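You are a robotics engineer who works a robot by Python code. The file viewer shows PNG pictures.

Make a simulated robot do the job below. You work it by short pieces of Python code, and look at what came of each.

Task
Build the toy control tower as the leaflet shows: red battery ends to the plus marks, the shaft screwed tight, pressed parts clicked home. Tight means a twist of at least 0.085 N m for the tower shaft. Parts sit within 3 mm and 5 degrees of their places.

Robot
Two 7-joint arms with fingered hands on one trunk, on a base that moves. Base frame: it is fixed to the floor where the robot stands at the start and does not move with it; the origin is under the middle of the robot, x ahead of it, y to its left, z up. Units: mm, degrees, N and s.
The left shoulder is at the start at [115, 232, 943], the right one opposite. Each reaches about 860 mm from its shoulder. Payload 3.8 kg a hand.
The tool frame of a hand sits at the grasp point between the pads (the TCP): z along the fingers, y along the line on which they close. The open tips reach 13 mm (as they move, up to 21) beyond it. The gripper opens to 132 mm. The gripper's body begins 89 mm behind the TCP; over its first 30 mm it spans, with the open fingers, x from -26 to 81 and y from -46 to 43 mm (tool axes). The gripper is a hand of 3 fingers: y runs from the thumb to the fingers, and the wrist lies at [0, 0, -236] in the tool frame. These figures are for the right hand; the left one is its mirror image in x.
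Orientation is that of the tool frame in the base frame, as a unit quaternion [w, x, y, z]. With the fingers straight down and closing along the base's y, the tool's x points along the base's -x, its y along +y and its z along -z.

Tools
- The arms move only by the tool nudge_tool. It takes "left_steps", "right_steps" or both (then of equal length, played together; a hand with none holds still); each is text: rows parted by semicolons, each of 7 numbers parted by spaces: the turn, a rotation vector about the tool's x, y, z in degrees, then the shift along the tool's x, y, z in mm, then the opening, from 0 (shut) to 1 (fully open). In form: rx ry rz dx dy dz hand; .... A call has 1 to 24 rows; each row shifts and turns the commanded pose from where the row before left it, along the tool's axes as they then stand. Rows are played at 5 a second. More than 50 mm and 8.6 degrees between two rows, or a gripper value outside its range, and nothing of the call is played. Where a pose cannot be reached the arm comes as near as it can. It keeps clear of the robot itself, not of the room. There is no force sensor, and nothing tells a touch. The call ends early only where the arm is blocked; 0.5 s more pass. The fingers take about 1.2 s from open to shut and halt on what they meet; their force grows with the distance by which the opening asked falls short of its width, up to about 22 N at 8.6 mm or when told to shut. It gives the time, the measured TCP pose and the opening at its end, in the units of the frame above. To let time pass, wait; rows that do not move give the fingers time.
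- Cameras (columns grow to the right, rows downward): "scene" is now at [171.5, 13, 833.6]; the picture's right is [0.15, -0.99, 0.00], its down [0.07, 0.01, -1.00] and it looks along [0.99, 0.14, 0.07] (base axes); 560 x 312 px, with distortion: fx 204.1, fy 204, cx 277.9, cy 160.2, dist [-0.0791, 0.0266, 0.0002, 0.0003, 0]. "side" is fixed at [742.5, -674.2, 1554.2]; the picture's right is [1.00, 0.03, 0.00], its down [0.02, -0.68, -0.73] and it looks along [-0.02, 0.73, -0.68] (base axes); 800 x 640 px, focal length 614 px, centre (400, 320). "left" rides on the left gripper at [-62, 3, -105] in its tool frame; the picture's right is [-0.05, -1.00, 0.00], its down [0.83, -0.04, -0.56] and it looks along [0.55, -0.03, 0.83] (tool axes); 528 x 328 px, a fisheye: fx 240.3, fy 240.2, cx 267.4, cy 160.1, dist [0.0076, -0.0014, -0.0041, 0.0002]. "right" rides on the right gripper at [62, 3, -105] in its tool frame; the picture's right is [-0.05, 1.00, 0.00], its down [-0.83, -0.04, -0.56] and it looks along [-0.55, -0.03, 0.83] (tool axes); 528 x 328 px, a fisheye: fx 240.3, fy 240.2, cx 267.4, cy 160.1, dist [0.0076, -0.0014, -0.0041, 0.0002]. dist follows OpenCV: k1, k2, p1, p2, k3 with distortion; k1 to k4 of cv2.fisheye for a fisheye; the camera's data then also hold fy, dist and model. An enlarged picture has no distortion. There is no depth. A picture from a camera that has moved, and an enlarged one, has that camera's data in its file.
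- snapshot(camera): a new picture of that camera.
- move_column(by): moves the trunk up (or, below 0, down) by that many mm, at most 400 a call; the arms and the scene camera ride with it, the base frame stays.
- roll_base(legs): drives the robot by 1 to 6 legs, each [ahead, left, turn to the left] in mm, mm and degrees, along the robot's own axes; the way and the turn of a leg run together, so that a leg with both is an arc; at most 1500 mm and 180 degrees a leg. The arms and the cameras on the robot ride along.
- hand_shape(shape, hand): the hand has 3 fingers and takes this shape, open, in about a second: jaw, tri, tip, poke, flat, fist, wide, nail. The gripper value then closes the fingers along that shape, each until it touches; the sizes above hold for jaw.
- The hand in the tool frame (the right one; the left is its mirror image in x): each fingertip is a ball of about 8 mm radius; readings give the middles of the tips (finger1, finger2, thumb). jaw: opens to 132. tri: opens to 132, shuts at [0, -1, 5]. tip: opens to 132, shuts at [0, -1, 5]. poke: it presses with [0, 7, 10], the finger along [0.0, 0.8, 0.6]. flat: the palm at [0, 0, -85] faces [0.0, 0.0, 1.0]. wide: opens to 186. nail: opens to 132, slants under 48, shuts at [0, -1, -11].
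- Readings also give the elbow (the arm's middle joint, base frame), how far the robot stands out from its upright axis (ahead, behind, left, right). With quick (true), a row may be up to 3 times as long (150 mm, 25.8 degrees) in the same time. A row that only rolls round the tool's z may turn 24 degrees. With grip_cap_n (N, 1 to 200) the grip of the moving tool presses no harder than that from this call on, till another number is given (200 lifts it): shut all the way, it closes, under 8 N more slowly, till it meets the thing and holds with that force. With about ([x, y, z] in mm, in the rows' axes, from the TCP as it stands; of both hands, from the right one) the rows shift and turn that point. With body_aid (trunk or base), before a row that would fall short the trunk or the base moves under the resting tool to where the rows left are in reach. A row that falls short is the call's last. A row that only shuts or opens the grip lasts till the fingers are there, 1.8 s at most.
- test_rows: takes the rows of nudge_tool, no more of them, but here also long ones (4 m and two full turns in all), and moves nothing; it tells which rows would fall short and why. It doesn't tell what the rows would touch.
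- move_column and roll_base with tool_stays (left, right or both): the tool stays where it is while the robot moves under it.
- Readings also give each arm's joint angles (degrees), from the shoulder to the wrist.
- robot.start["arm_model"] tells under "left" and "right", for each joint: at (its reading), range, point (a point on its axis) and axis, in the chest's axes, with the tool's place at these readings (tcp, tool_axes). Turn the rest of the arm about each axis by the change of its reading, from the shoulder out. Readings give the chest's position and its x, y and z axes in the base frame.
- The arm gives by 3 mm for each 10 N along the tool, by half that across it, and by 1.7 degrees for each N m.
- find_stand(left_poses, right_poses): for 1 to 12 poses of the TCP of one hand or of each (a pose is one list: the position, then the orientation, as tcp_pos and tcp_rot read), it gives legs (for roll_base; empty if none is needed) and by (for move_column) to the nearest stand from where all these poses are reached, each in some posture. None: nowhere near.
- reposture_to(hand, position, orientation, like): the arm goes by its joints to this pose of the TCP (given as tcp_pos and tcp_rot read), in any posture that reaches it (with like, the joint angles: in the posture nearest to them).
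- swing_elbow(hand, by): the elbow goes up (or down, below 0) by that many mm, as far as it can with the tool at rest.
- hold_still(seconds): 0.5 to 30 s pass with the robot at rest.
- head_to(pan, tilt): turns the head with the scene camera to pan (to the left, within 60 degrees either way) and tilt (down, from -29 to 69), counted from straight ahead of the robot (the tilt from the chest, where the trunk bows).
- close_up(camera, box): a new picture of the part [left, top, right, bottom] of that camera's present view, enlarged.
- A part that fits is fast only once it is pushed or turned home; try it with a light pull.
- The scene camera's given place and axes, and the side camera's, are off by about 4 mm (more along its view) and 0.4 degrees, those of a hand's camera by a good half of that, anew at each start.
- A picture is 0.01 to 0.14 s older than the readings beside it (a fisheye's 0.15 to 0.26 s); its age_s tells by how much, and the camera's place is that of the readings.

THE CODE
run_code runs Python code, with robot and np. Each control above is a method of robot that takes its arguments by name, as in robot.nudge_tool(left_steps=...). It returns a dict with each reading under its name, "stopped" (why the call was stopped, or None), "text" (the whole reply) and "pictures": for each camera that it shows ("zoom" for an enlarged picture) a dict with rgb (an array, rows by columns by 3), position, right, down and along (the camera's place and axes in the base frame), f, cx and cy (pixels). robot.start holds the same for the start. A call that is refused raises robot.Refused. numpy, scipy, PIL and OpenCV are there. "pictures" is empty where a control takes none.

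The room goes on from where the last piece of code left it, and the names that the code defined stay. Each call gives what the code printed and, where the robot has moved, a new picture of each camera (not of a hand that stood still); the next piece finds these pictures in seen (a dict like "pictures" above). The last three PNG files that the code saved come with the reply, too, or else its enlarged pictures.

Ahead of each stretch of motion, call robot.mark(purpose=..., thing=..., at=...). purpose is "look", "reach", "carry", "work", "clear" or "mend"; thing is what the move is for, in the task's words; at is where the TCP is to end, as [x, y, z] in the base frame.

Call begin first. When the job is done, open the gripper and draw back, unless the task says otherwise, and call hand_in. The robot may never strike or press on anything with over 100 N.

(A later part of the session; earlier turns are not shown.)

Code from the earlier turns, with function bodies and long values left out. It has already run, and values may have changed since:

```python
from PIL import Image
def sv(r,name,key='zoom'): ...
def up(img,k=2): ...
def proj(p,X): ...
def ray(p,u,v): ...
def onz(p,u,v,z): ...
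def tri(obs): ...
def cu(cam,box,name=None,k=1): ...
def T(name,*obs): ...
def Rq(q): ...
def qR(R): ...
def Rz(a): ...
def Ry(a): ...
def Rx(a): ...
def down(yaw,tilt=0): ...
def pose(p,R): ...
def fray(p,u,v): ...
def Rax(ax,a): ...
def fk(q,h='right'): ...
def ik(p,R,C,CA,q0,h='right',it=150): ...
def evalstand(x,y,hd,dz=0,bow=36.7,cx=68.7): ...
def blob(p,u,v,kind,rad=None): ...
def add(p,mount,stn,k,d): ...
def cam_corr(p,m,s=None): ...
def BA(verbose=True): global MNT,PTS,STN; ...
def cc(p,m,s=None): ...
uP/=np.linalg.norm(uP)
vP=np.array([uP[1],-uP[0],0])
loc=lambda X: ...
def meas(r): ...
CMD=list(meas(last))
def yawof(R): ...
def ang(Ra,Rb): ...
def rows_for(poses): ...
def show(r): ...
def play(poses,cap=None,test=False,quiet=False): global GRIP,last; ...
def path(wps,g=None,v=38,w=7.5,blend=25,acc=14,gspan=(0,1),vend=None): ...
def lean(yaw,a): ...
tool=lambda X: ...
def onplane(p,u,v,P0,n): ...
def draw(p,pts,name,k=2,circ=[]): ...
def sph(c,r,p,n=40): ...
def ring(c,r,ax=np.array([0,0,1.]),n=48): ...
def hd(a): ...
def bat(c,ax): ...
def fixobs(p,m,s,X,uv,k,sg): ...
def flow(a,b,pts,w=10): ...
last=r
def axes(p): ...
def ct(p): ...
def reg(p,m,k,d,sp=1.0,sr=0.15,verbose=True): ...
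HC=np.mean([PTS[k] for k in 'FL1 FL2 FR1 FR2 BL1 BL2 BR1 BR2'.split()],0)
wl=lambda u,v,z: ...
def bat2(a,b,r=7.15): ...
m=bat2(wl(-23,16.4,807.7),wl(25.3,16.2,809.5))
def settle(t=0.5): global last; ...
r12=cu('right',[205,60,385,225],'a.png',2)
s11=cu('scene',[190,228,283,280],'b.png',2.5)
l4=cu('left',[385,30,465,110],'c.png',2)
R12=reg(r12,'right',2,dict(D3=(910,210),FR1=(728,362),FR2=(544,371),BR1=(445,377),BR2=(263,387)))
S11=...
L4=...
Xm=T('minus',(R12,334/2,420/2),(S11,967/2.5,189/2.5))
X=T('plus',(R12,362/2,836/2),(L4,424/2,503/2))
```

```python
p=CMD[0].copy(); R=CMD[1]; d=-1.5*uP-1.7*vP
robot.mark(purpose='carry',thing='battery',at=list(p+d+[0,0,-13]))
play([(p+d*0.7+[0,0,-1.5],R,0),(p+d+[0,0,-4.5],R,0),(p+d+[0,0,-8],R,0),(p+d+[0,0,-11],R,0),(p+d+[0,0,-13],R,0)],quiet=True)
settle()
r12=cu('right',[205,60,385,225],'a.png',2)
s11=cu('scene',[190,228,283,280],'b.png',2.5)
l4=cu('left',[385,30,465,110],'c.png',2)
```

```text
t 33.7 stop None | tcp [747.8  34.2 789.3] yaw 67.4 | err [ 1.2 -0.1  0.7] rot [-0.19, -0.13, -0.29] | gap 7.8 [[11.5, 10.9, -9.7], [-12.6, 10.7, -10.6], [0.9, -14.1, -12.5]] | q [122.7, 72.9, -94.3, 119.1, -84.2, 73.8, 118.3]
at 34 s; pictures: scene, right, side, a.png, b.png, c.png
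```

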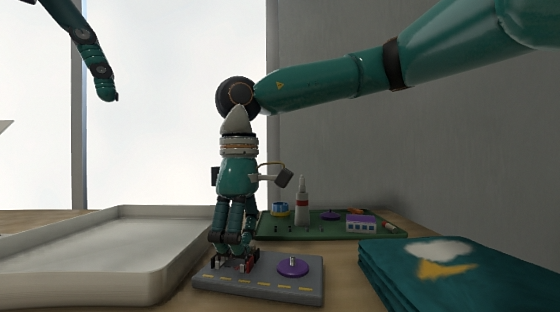

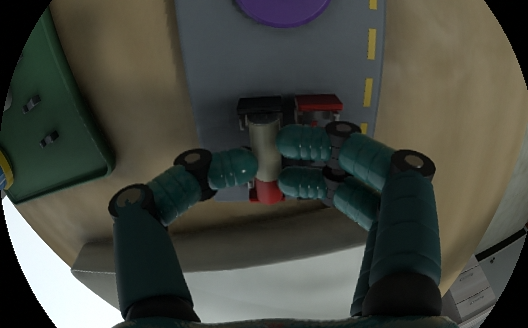

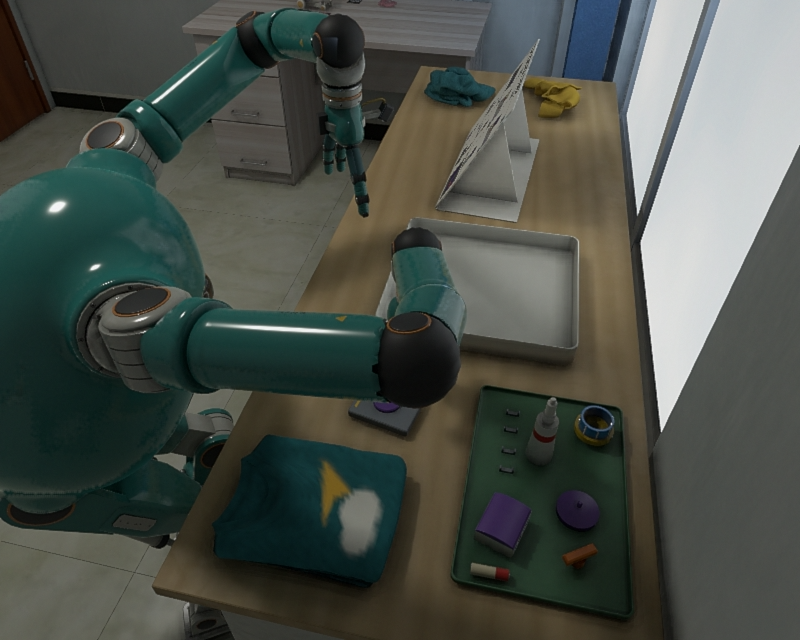

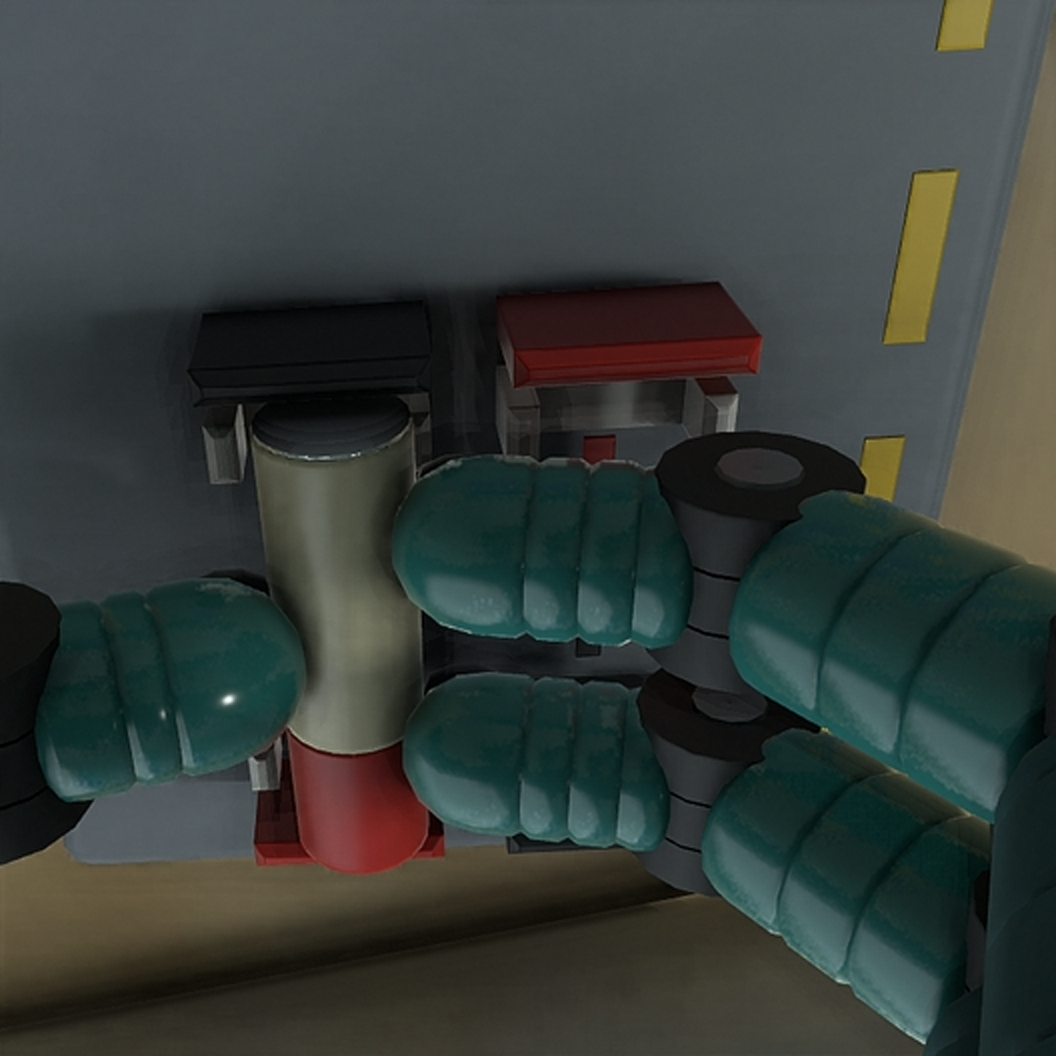

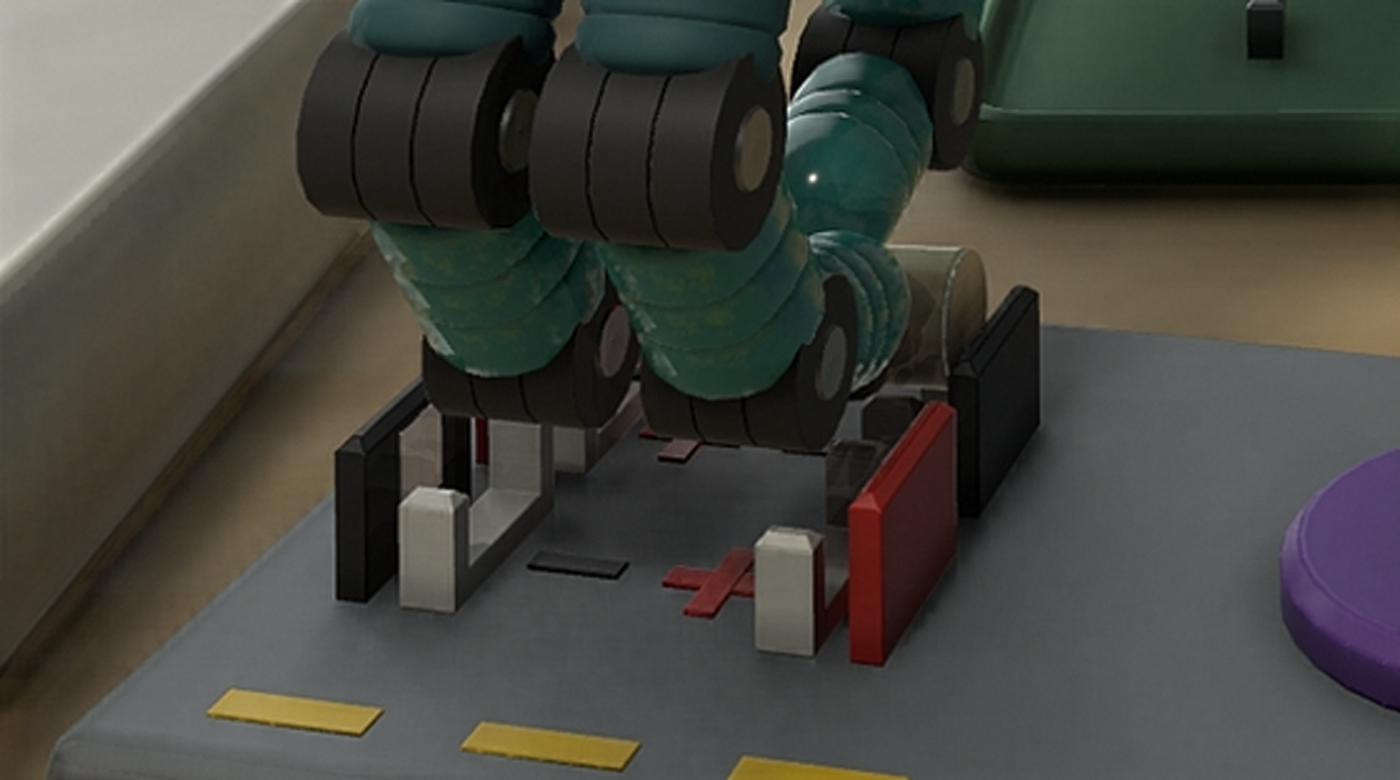

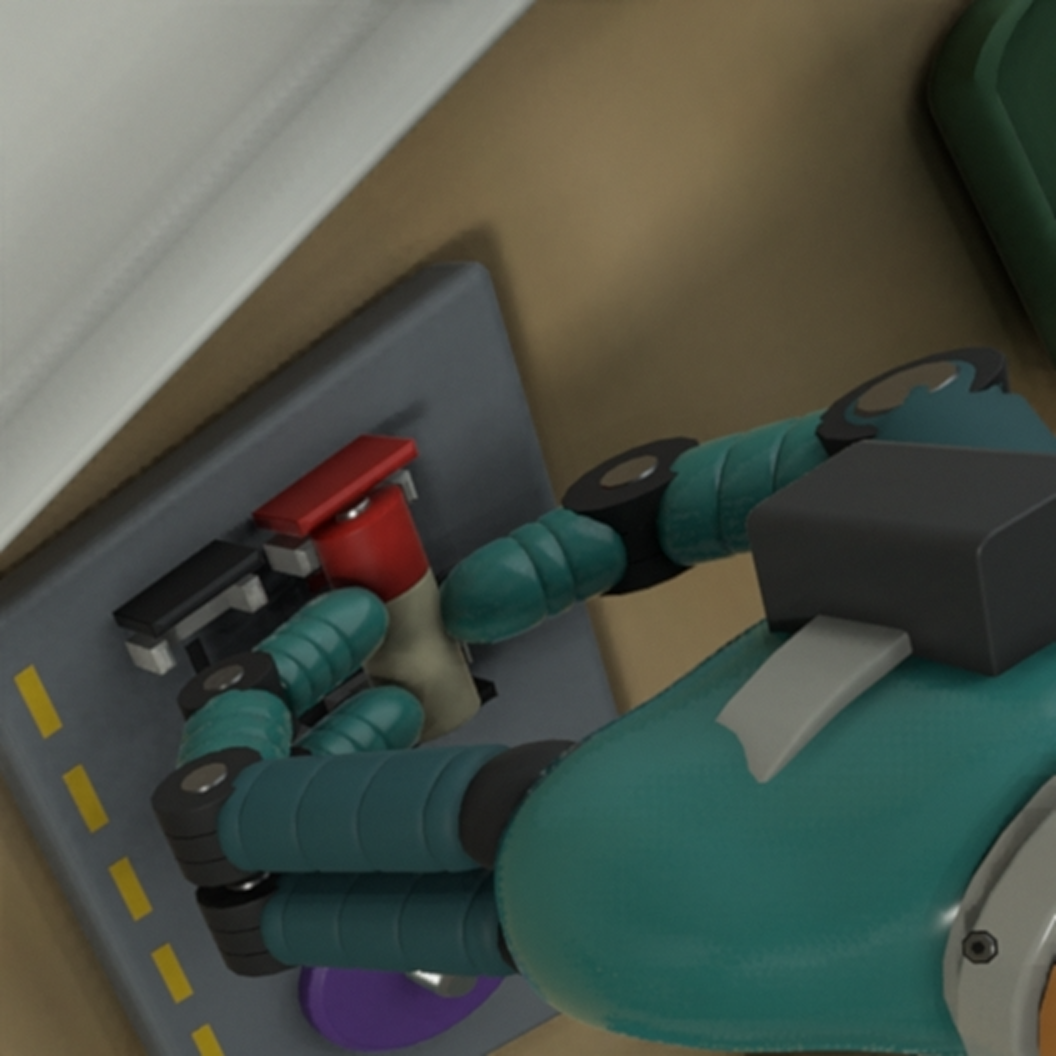

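```python
p=CMD[0]+vP*1.0; R=CMD[1]
robot.mark(purpose='clear',thing='battery',at=list(p))
play([(p,R,0.0),(p,R,0.15),(p,R,0.15)],quiet=True)
settle()
r12=cu('right',[205,60,385,225],'a.png',2)
s11=cu('scene',[190,228,283,280],'b.png',2.5)
l4=cu('left',[385,30,465,110],'c.png',2)
```

```text
t 35.7 stop None | tcp [747.8  33.1 789.6] yaw 67.4 | err [ 0.3 -0.9  1. ] rot [-0.19, -0.13, -0.29] | gap 18.7 [[12.1, 18.0, -11.5], [-12.2, 18.3, -10.5], [0.1, -18.6, -10.4]] | q [122.7, 73.1, -94.3, 119.0, -84.1, 73.8, 118.0]
at 36 s; pictures: scene, right, side, a.png, b.png, c.png
```

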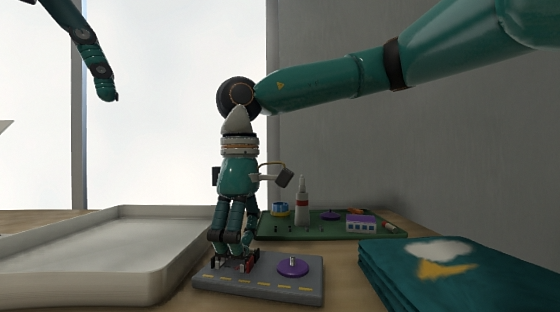

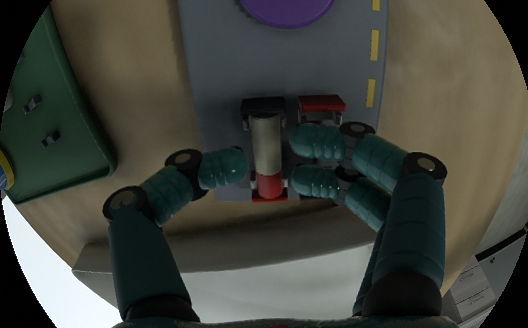

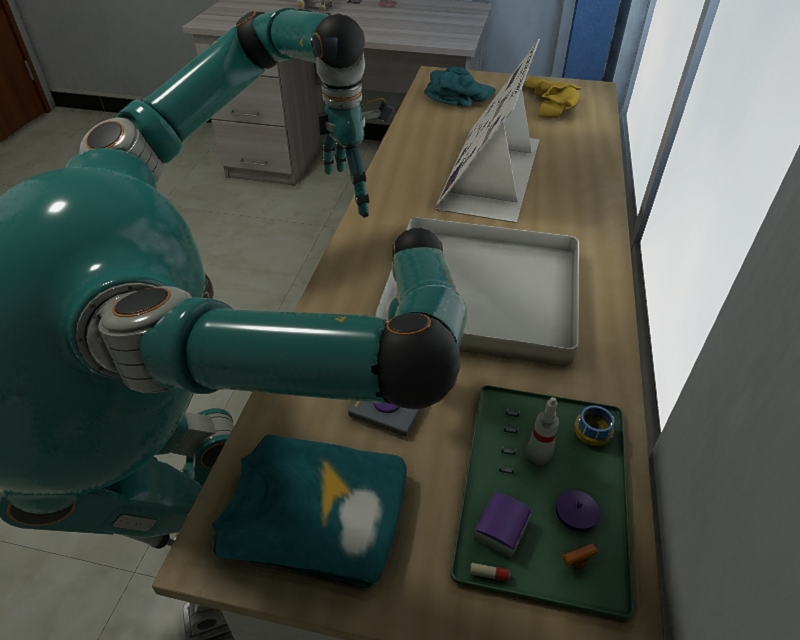

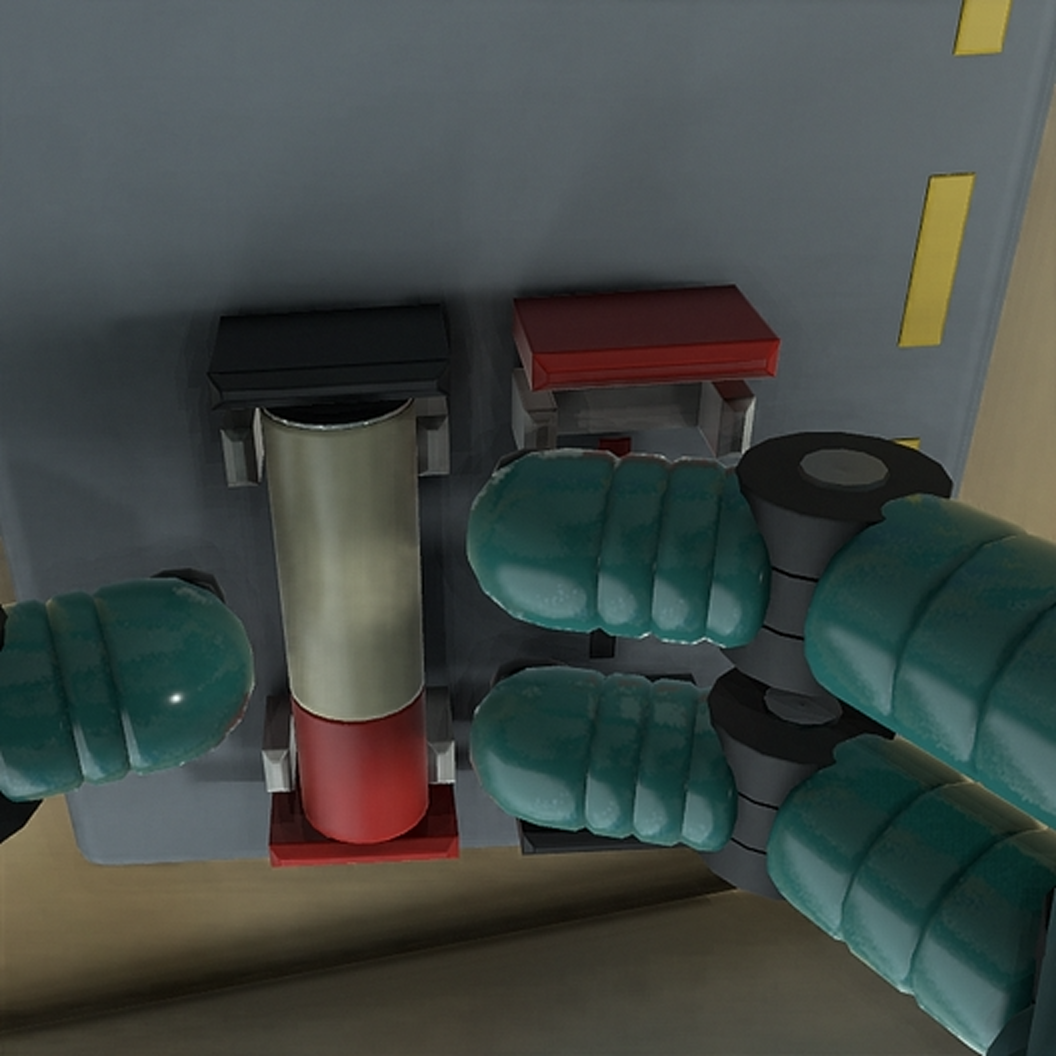

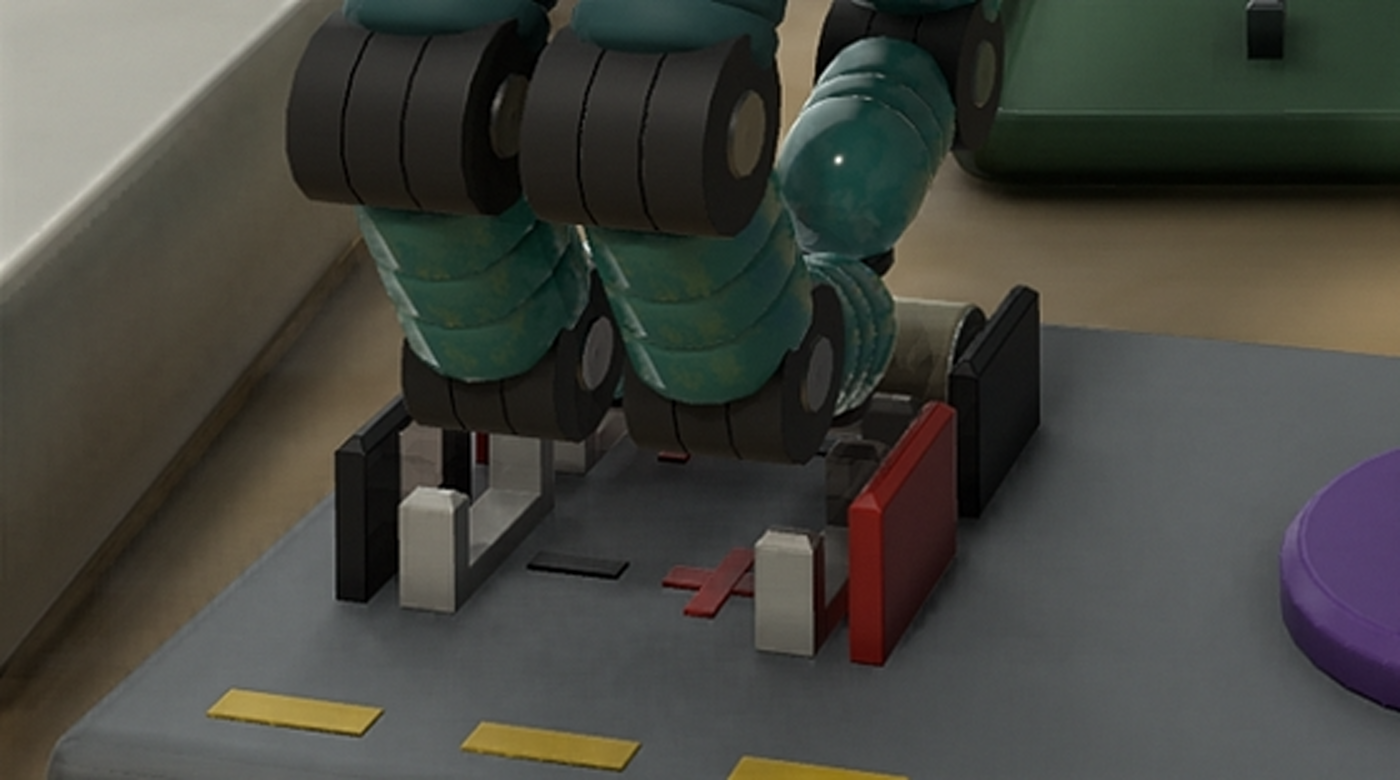

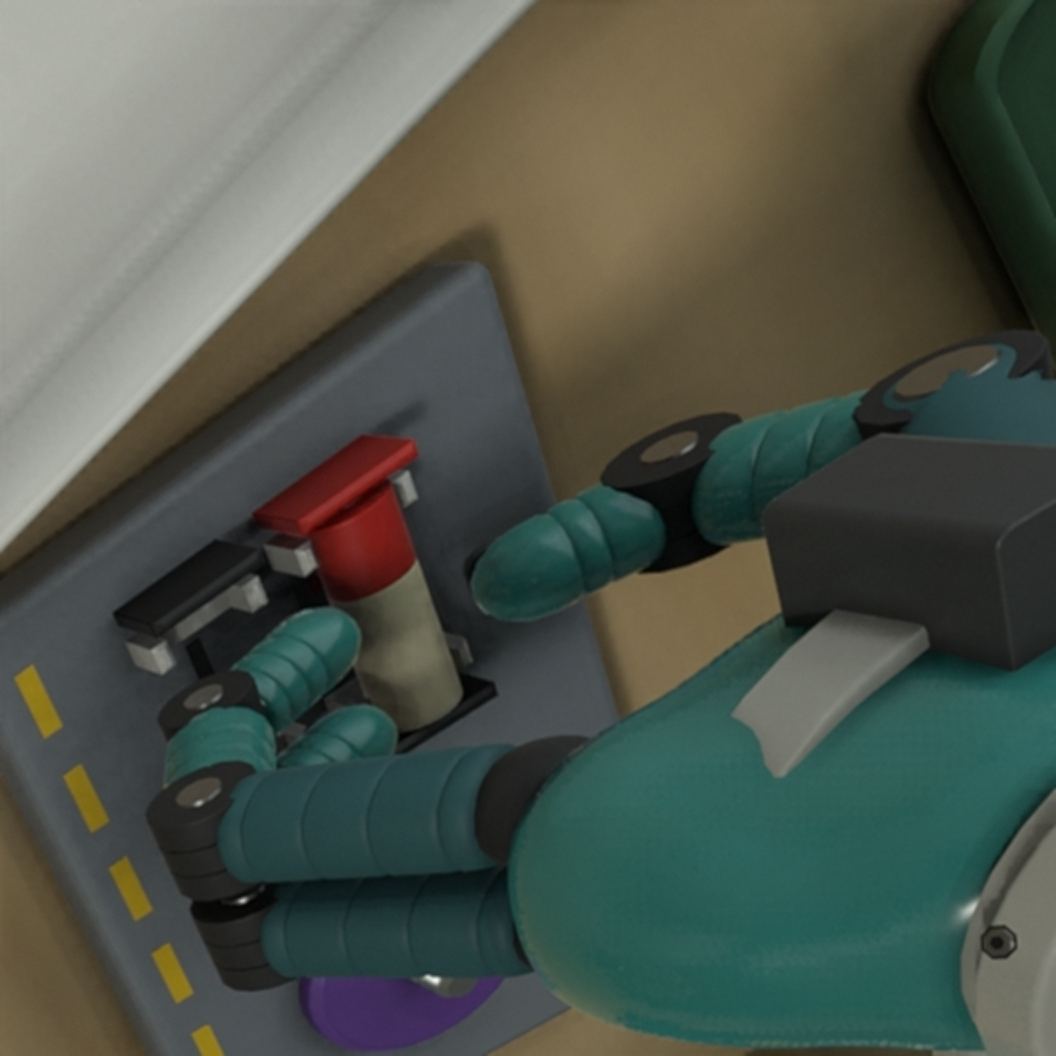

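```python
p=CMD[0]+uP*3.0+vP*0.3; R=CMD[1]; z0=CMD[0][2]
robot.mark(purpose='work',thing='battery',at=[p[0],p[1],794])
at=lambda z:np.r_[p[:2],z]
play([(at(z0+5)-uP*1.5,R,0.15),(at(z0+10),R,0.15),(at(z0+10.5),R,0.0),(at(z0+10.5),R,0.0),(at(796),R,0),(at(793),R,0),(at(790.5),R,0),(at(788.8),R,0)],cap=200)
settle()
r12=cu('right',[205,60,385,225],'a.png',2)
s12=cu('scene',[190,228,283,280],'b.png',2.5)
```

```text
t 38.6 stop None | tcp [750.1  35.1 790.4] yaw 67.4 | err [ 1.2 -1.5  1.6] rot [-0.19, -0.13, -0.29] | gap 0.0 [[12.2, 0.8, -13.0], [-11.8, 0.1, -13.1], [0.2, -2.7, -13.3]] | q [122.5, 72.7, -93.9, 118.3, -83.9, 74.1, 117.7]
t 39.3 stop None | tcp [750.2  35.  790.5] yaw 67.4 | err [ 1.3 -1.6  1.7] rot [-0.19, -0.13, -0.29] | gap 0.0 [[12.2, 0.8, -13.0], [-11.8, 0.1, -13.1], [0.2, -2.7, -13.3]] | q [122.5, 72.7, -93.9, 118.3, -83.9, 74.1, 117.7]
at 41 s; pictures: scene, right, side, a.png, b.png
```

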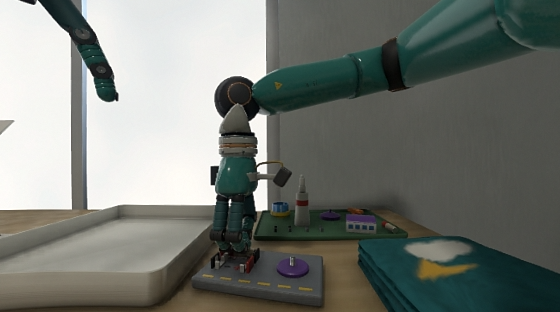

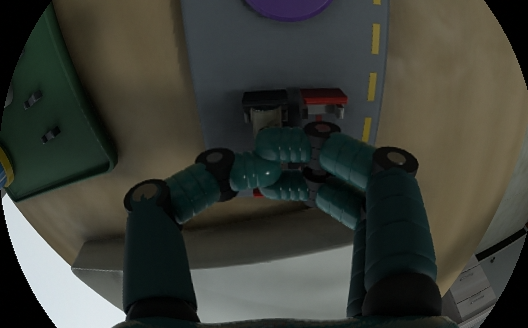

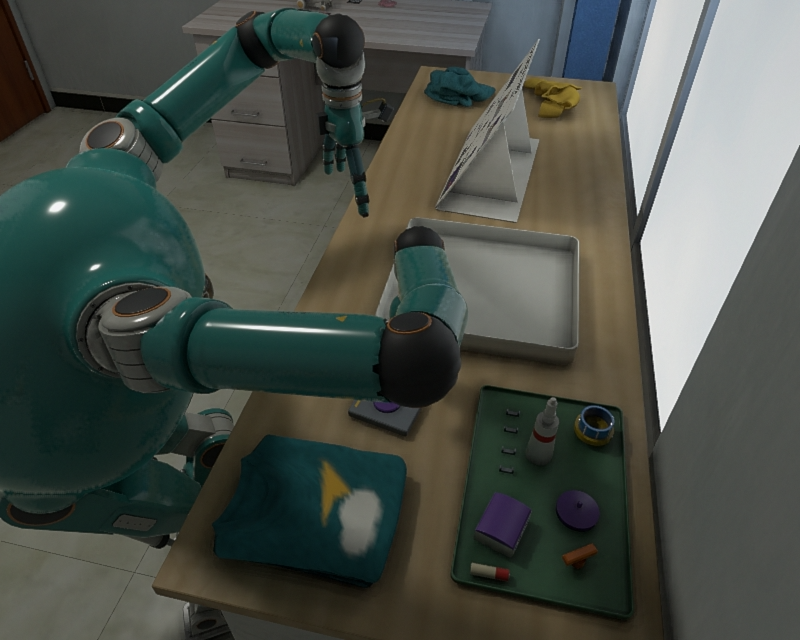

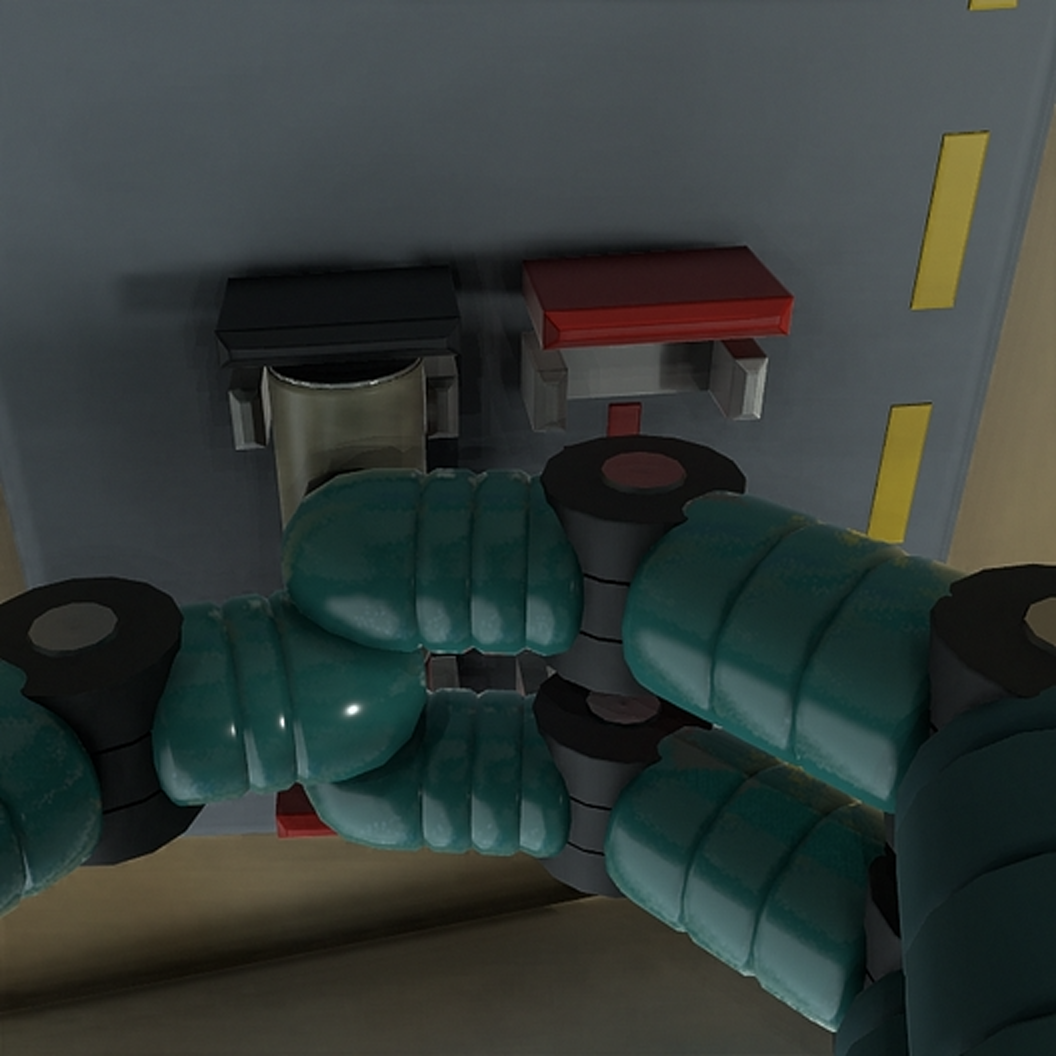

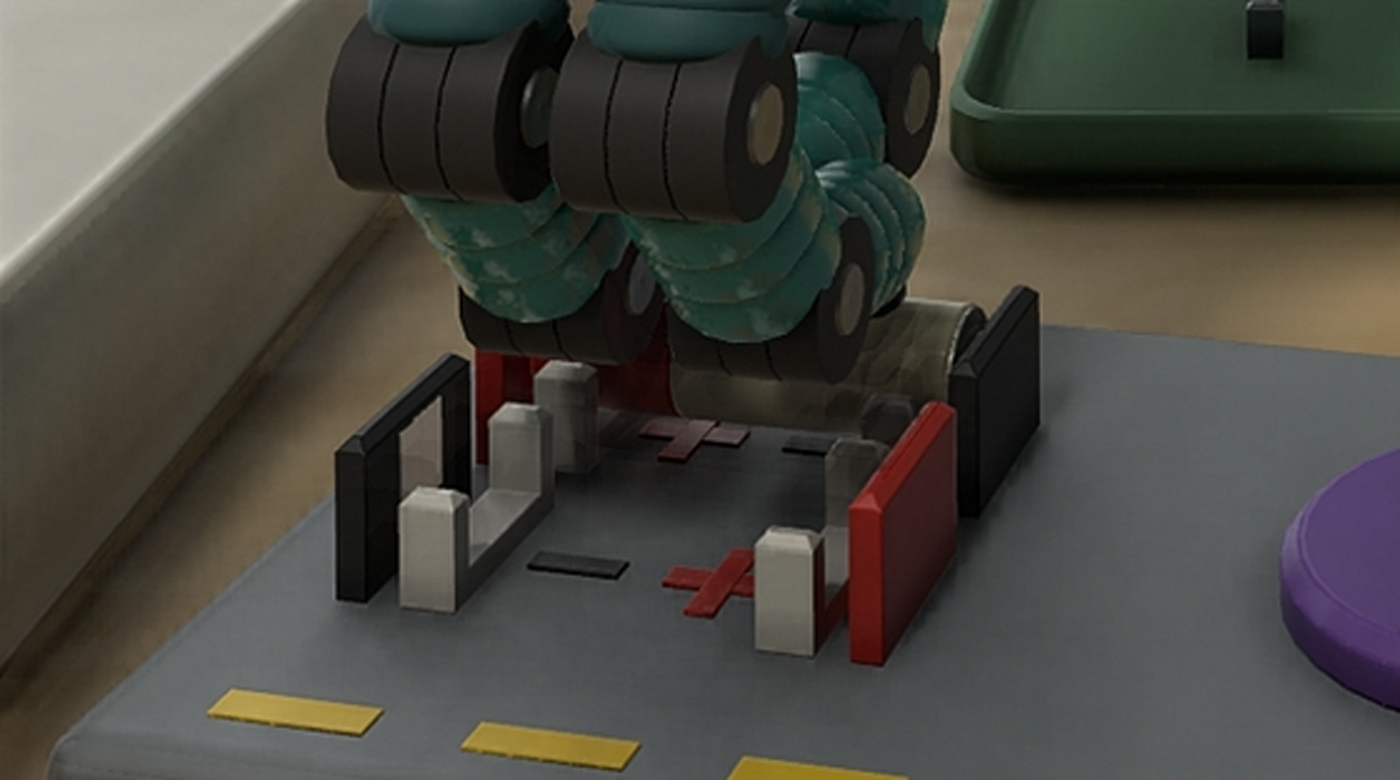

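```python
play([(at(787),R,0),(at(785),R,0),(at(783.5),R,0)],quiet=True)
settle()
s13=cu('scene',[190,228,283,280],'b.png',2.5)
```

```text
t 44.1 stop None | tcp [748.8  36.5 788.8] yaw 67.6 | err [-0.1 -0.1  5.3] rot [0.03, -0.25, -0.13] | gap 0.0 [[11.9, 1.0, -14.4], [-12.1, 1.0, -13.8], [-0.2, -3.3, -15.6]] | q [122.3, 72.6, -94.5, 118.4, -84.5, 73.3, 117.9]
at 44 s; pictures: scene, side, b.png
```

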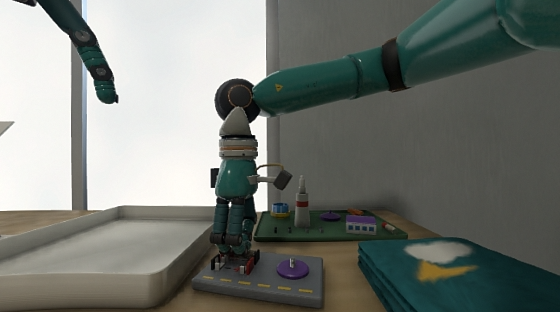

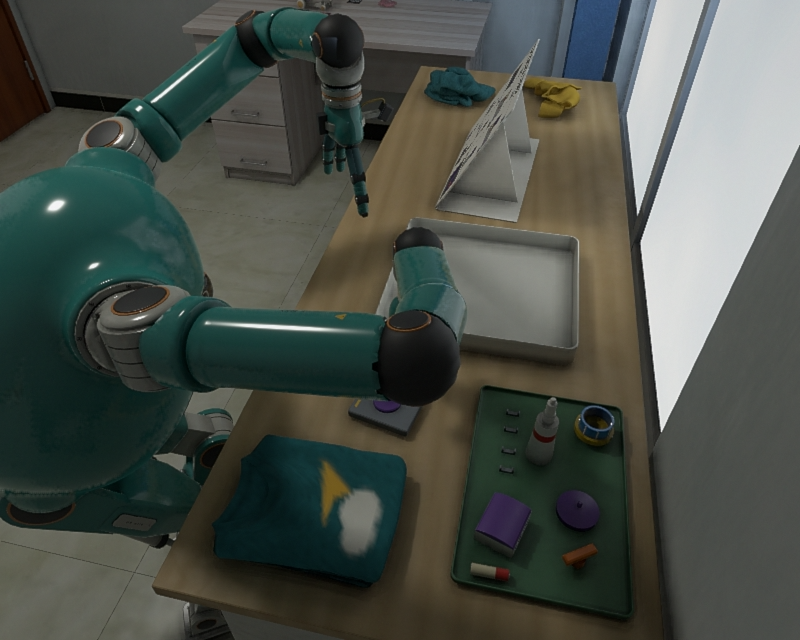

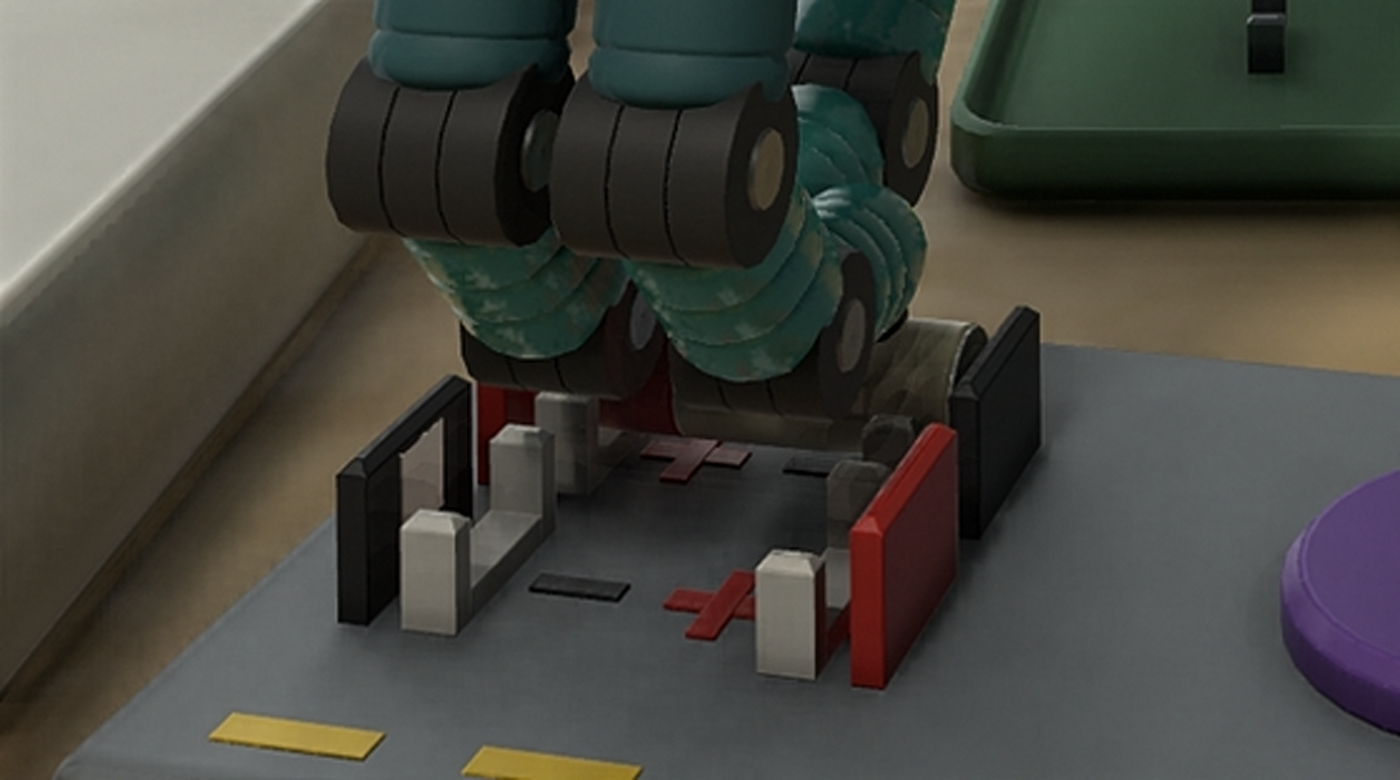

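```python
kn=dict(D1=(296,712),D2=(552,746),MF=(579,564),FL1=(435,491),FL2=(522,405),BL1=(567,364),FR1=(791,533),FR2=(857,442))
S12=reg(s12,'scene',2.5,kn)
def tangent_z(P_,u,v,vv,r,sign):
    d=ray(P_,u,v); c=P_['position']; dv=d@vP; dz=d[2]; n=np.hypot(dv,dz)
    t=(vv-(c-HC)@vP)/dv; return c[2]+t*dz - sign*r*n/abs(dv)
print('axis by top',tangent_z(S12,940/2.5,301/2.5,14,7.15,1),'by bottom',tangent_z(S12,760/2.5,421/2.5,14,7.15,-1))
P0=wl(16.2,0,0)
for uv in [(470,566),(540,497),(470,594),(553,503),(457,611)]: print(uv,loc(onplane(S12,uv[0]/2.5,uv[1]/2.5,P0,uP)))
print('pad',loc(onplane(S12,441/2.5,396/2.5,wl(25.6,0,0),uP)),loc(onplane(S12,441/2.5,473/2.5,wl(25.6,0,0),uP)))
im=s12['rgb'][135:270,120:290]; Image.fromarray(up(im,7)).save('a.png')
```

```text
reg scene dpos [ 1.2  0.  -0.3] drot [-0.11, -0.02, 0.02] maxres 1.1
axis by top 788.3188842604512 by bottom 789.0575939296452
(470, 566) [ 16.2 -20.9 781.5]
(540, 497) [ 16.2  -6.4 781.1]
(470, 594) [ 16.2 -21.  778.7]
(553, 503) [ 16.2  -3.5 779.1]
(457, 611) [ 16.2 -23.5 778.4]
pad [ 25.6  -9.8 792.4] [ 25.6  -9.9 784.4]
at 44 s; pictures: a.png
```

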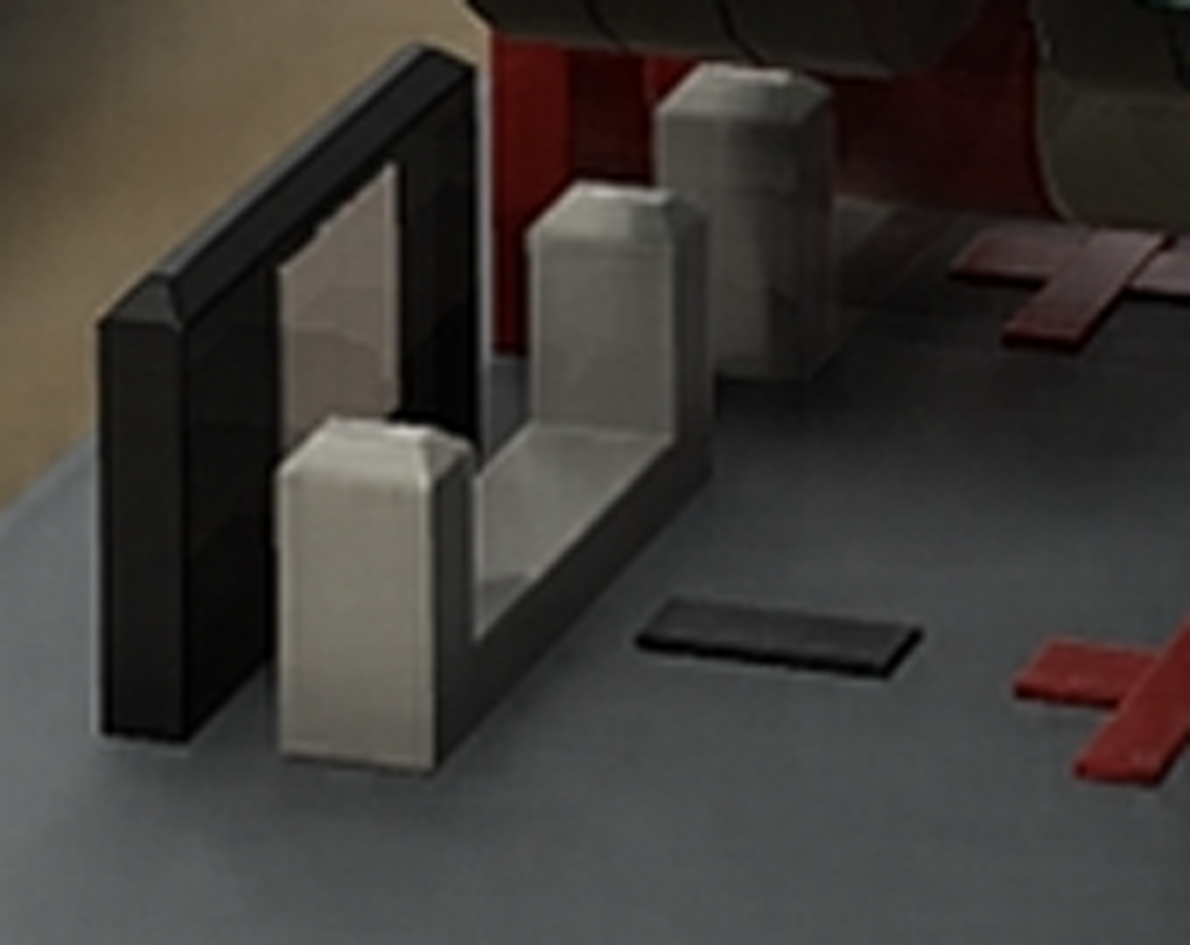

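```python
robot.mark(purpose='clear',thing='battery',at=[756,20,835])
p=CMD[0].copy(); R=CMD[1]
play(path([(np.r_[p[:2],808],R),(np.r_[p[:2]+[6,-14],835],down(74))],v=22,acc=12,blend=10),quiet=True)
r=robot.hand_shape(shape='jaw',hand='right'); GRIP=1.0; last=r; show(r)
d7=cu('side',[455,500,615,620],'a.png',1.5)
s14=cu('scene',[318,195,411,247],'b.png',2.5)
r13=cu('right',[195,40,385,200],'c.png',2)
```

```text
t 46.3 stop None | tcp [757.7  23.4 835.2] yaw 74.1 | err [2.8 0.8 0.2] rot [-0.11, -0.23, 0.06] | gap 127.4 [[12.2, 68.1, 6.6], [-12.2, 67.5, 7.1], [-0.5, -70.5, 5.9]] | q [125.7, 76.9, -91.0, 118.5, -79.1, 78.8, 107.6]
at 46 s; pictures: scene, right, side, a.png, b.png, c.png
```

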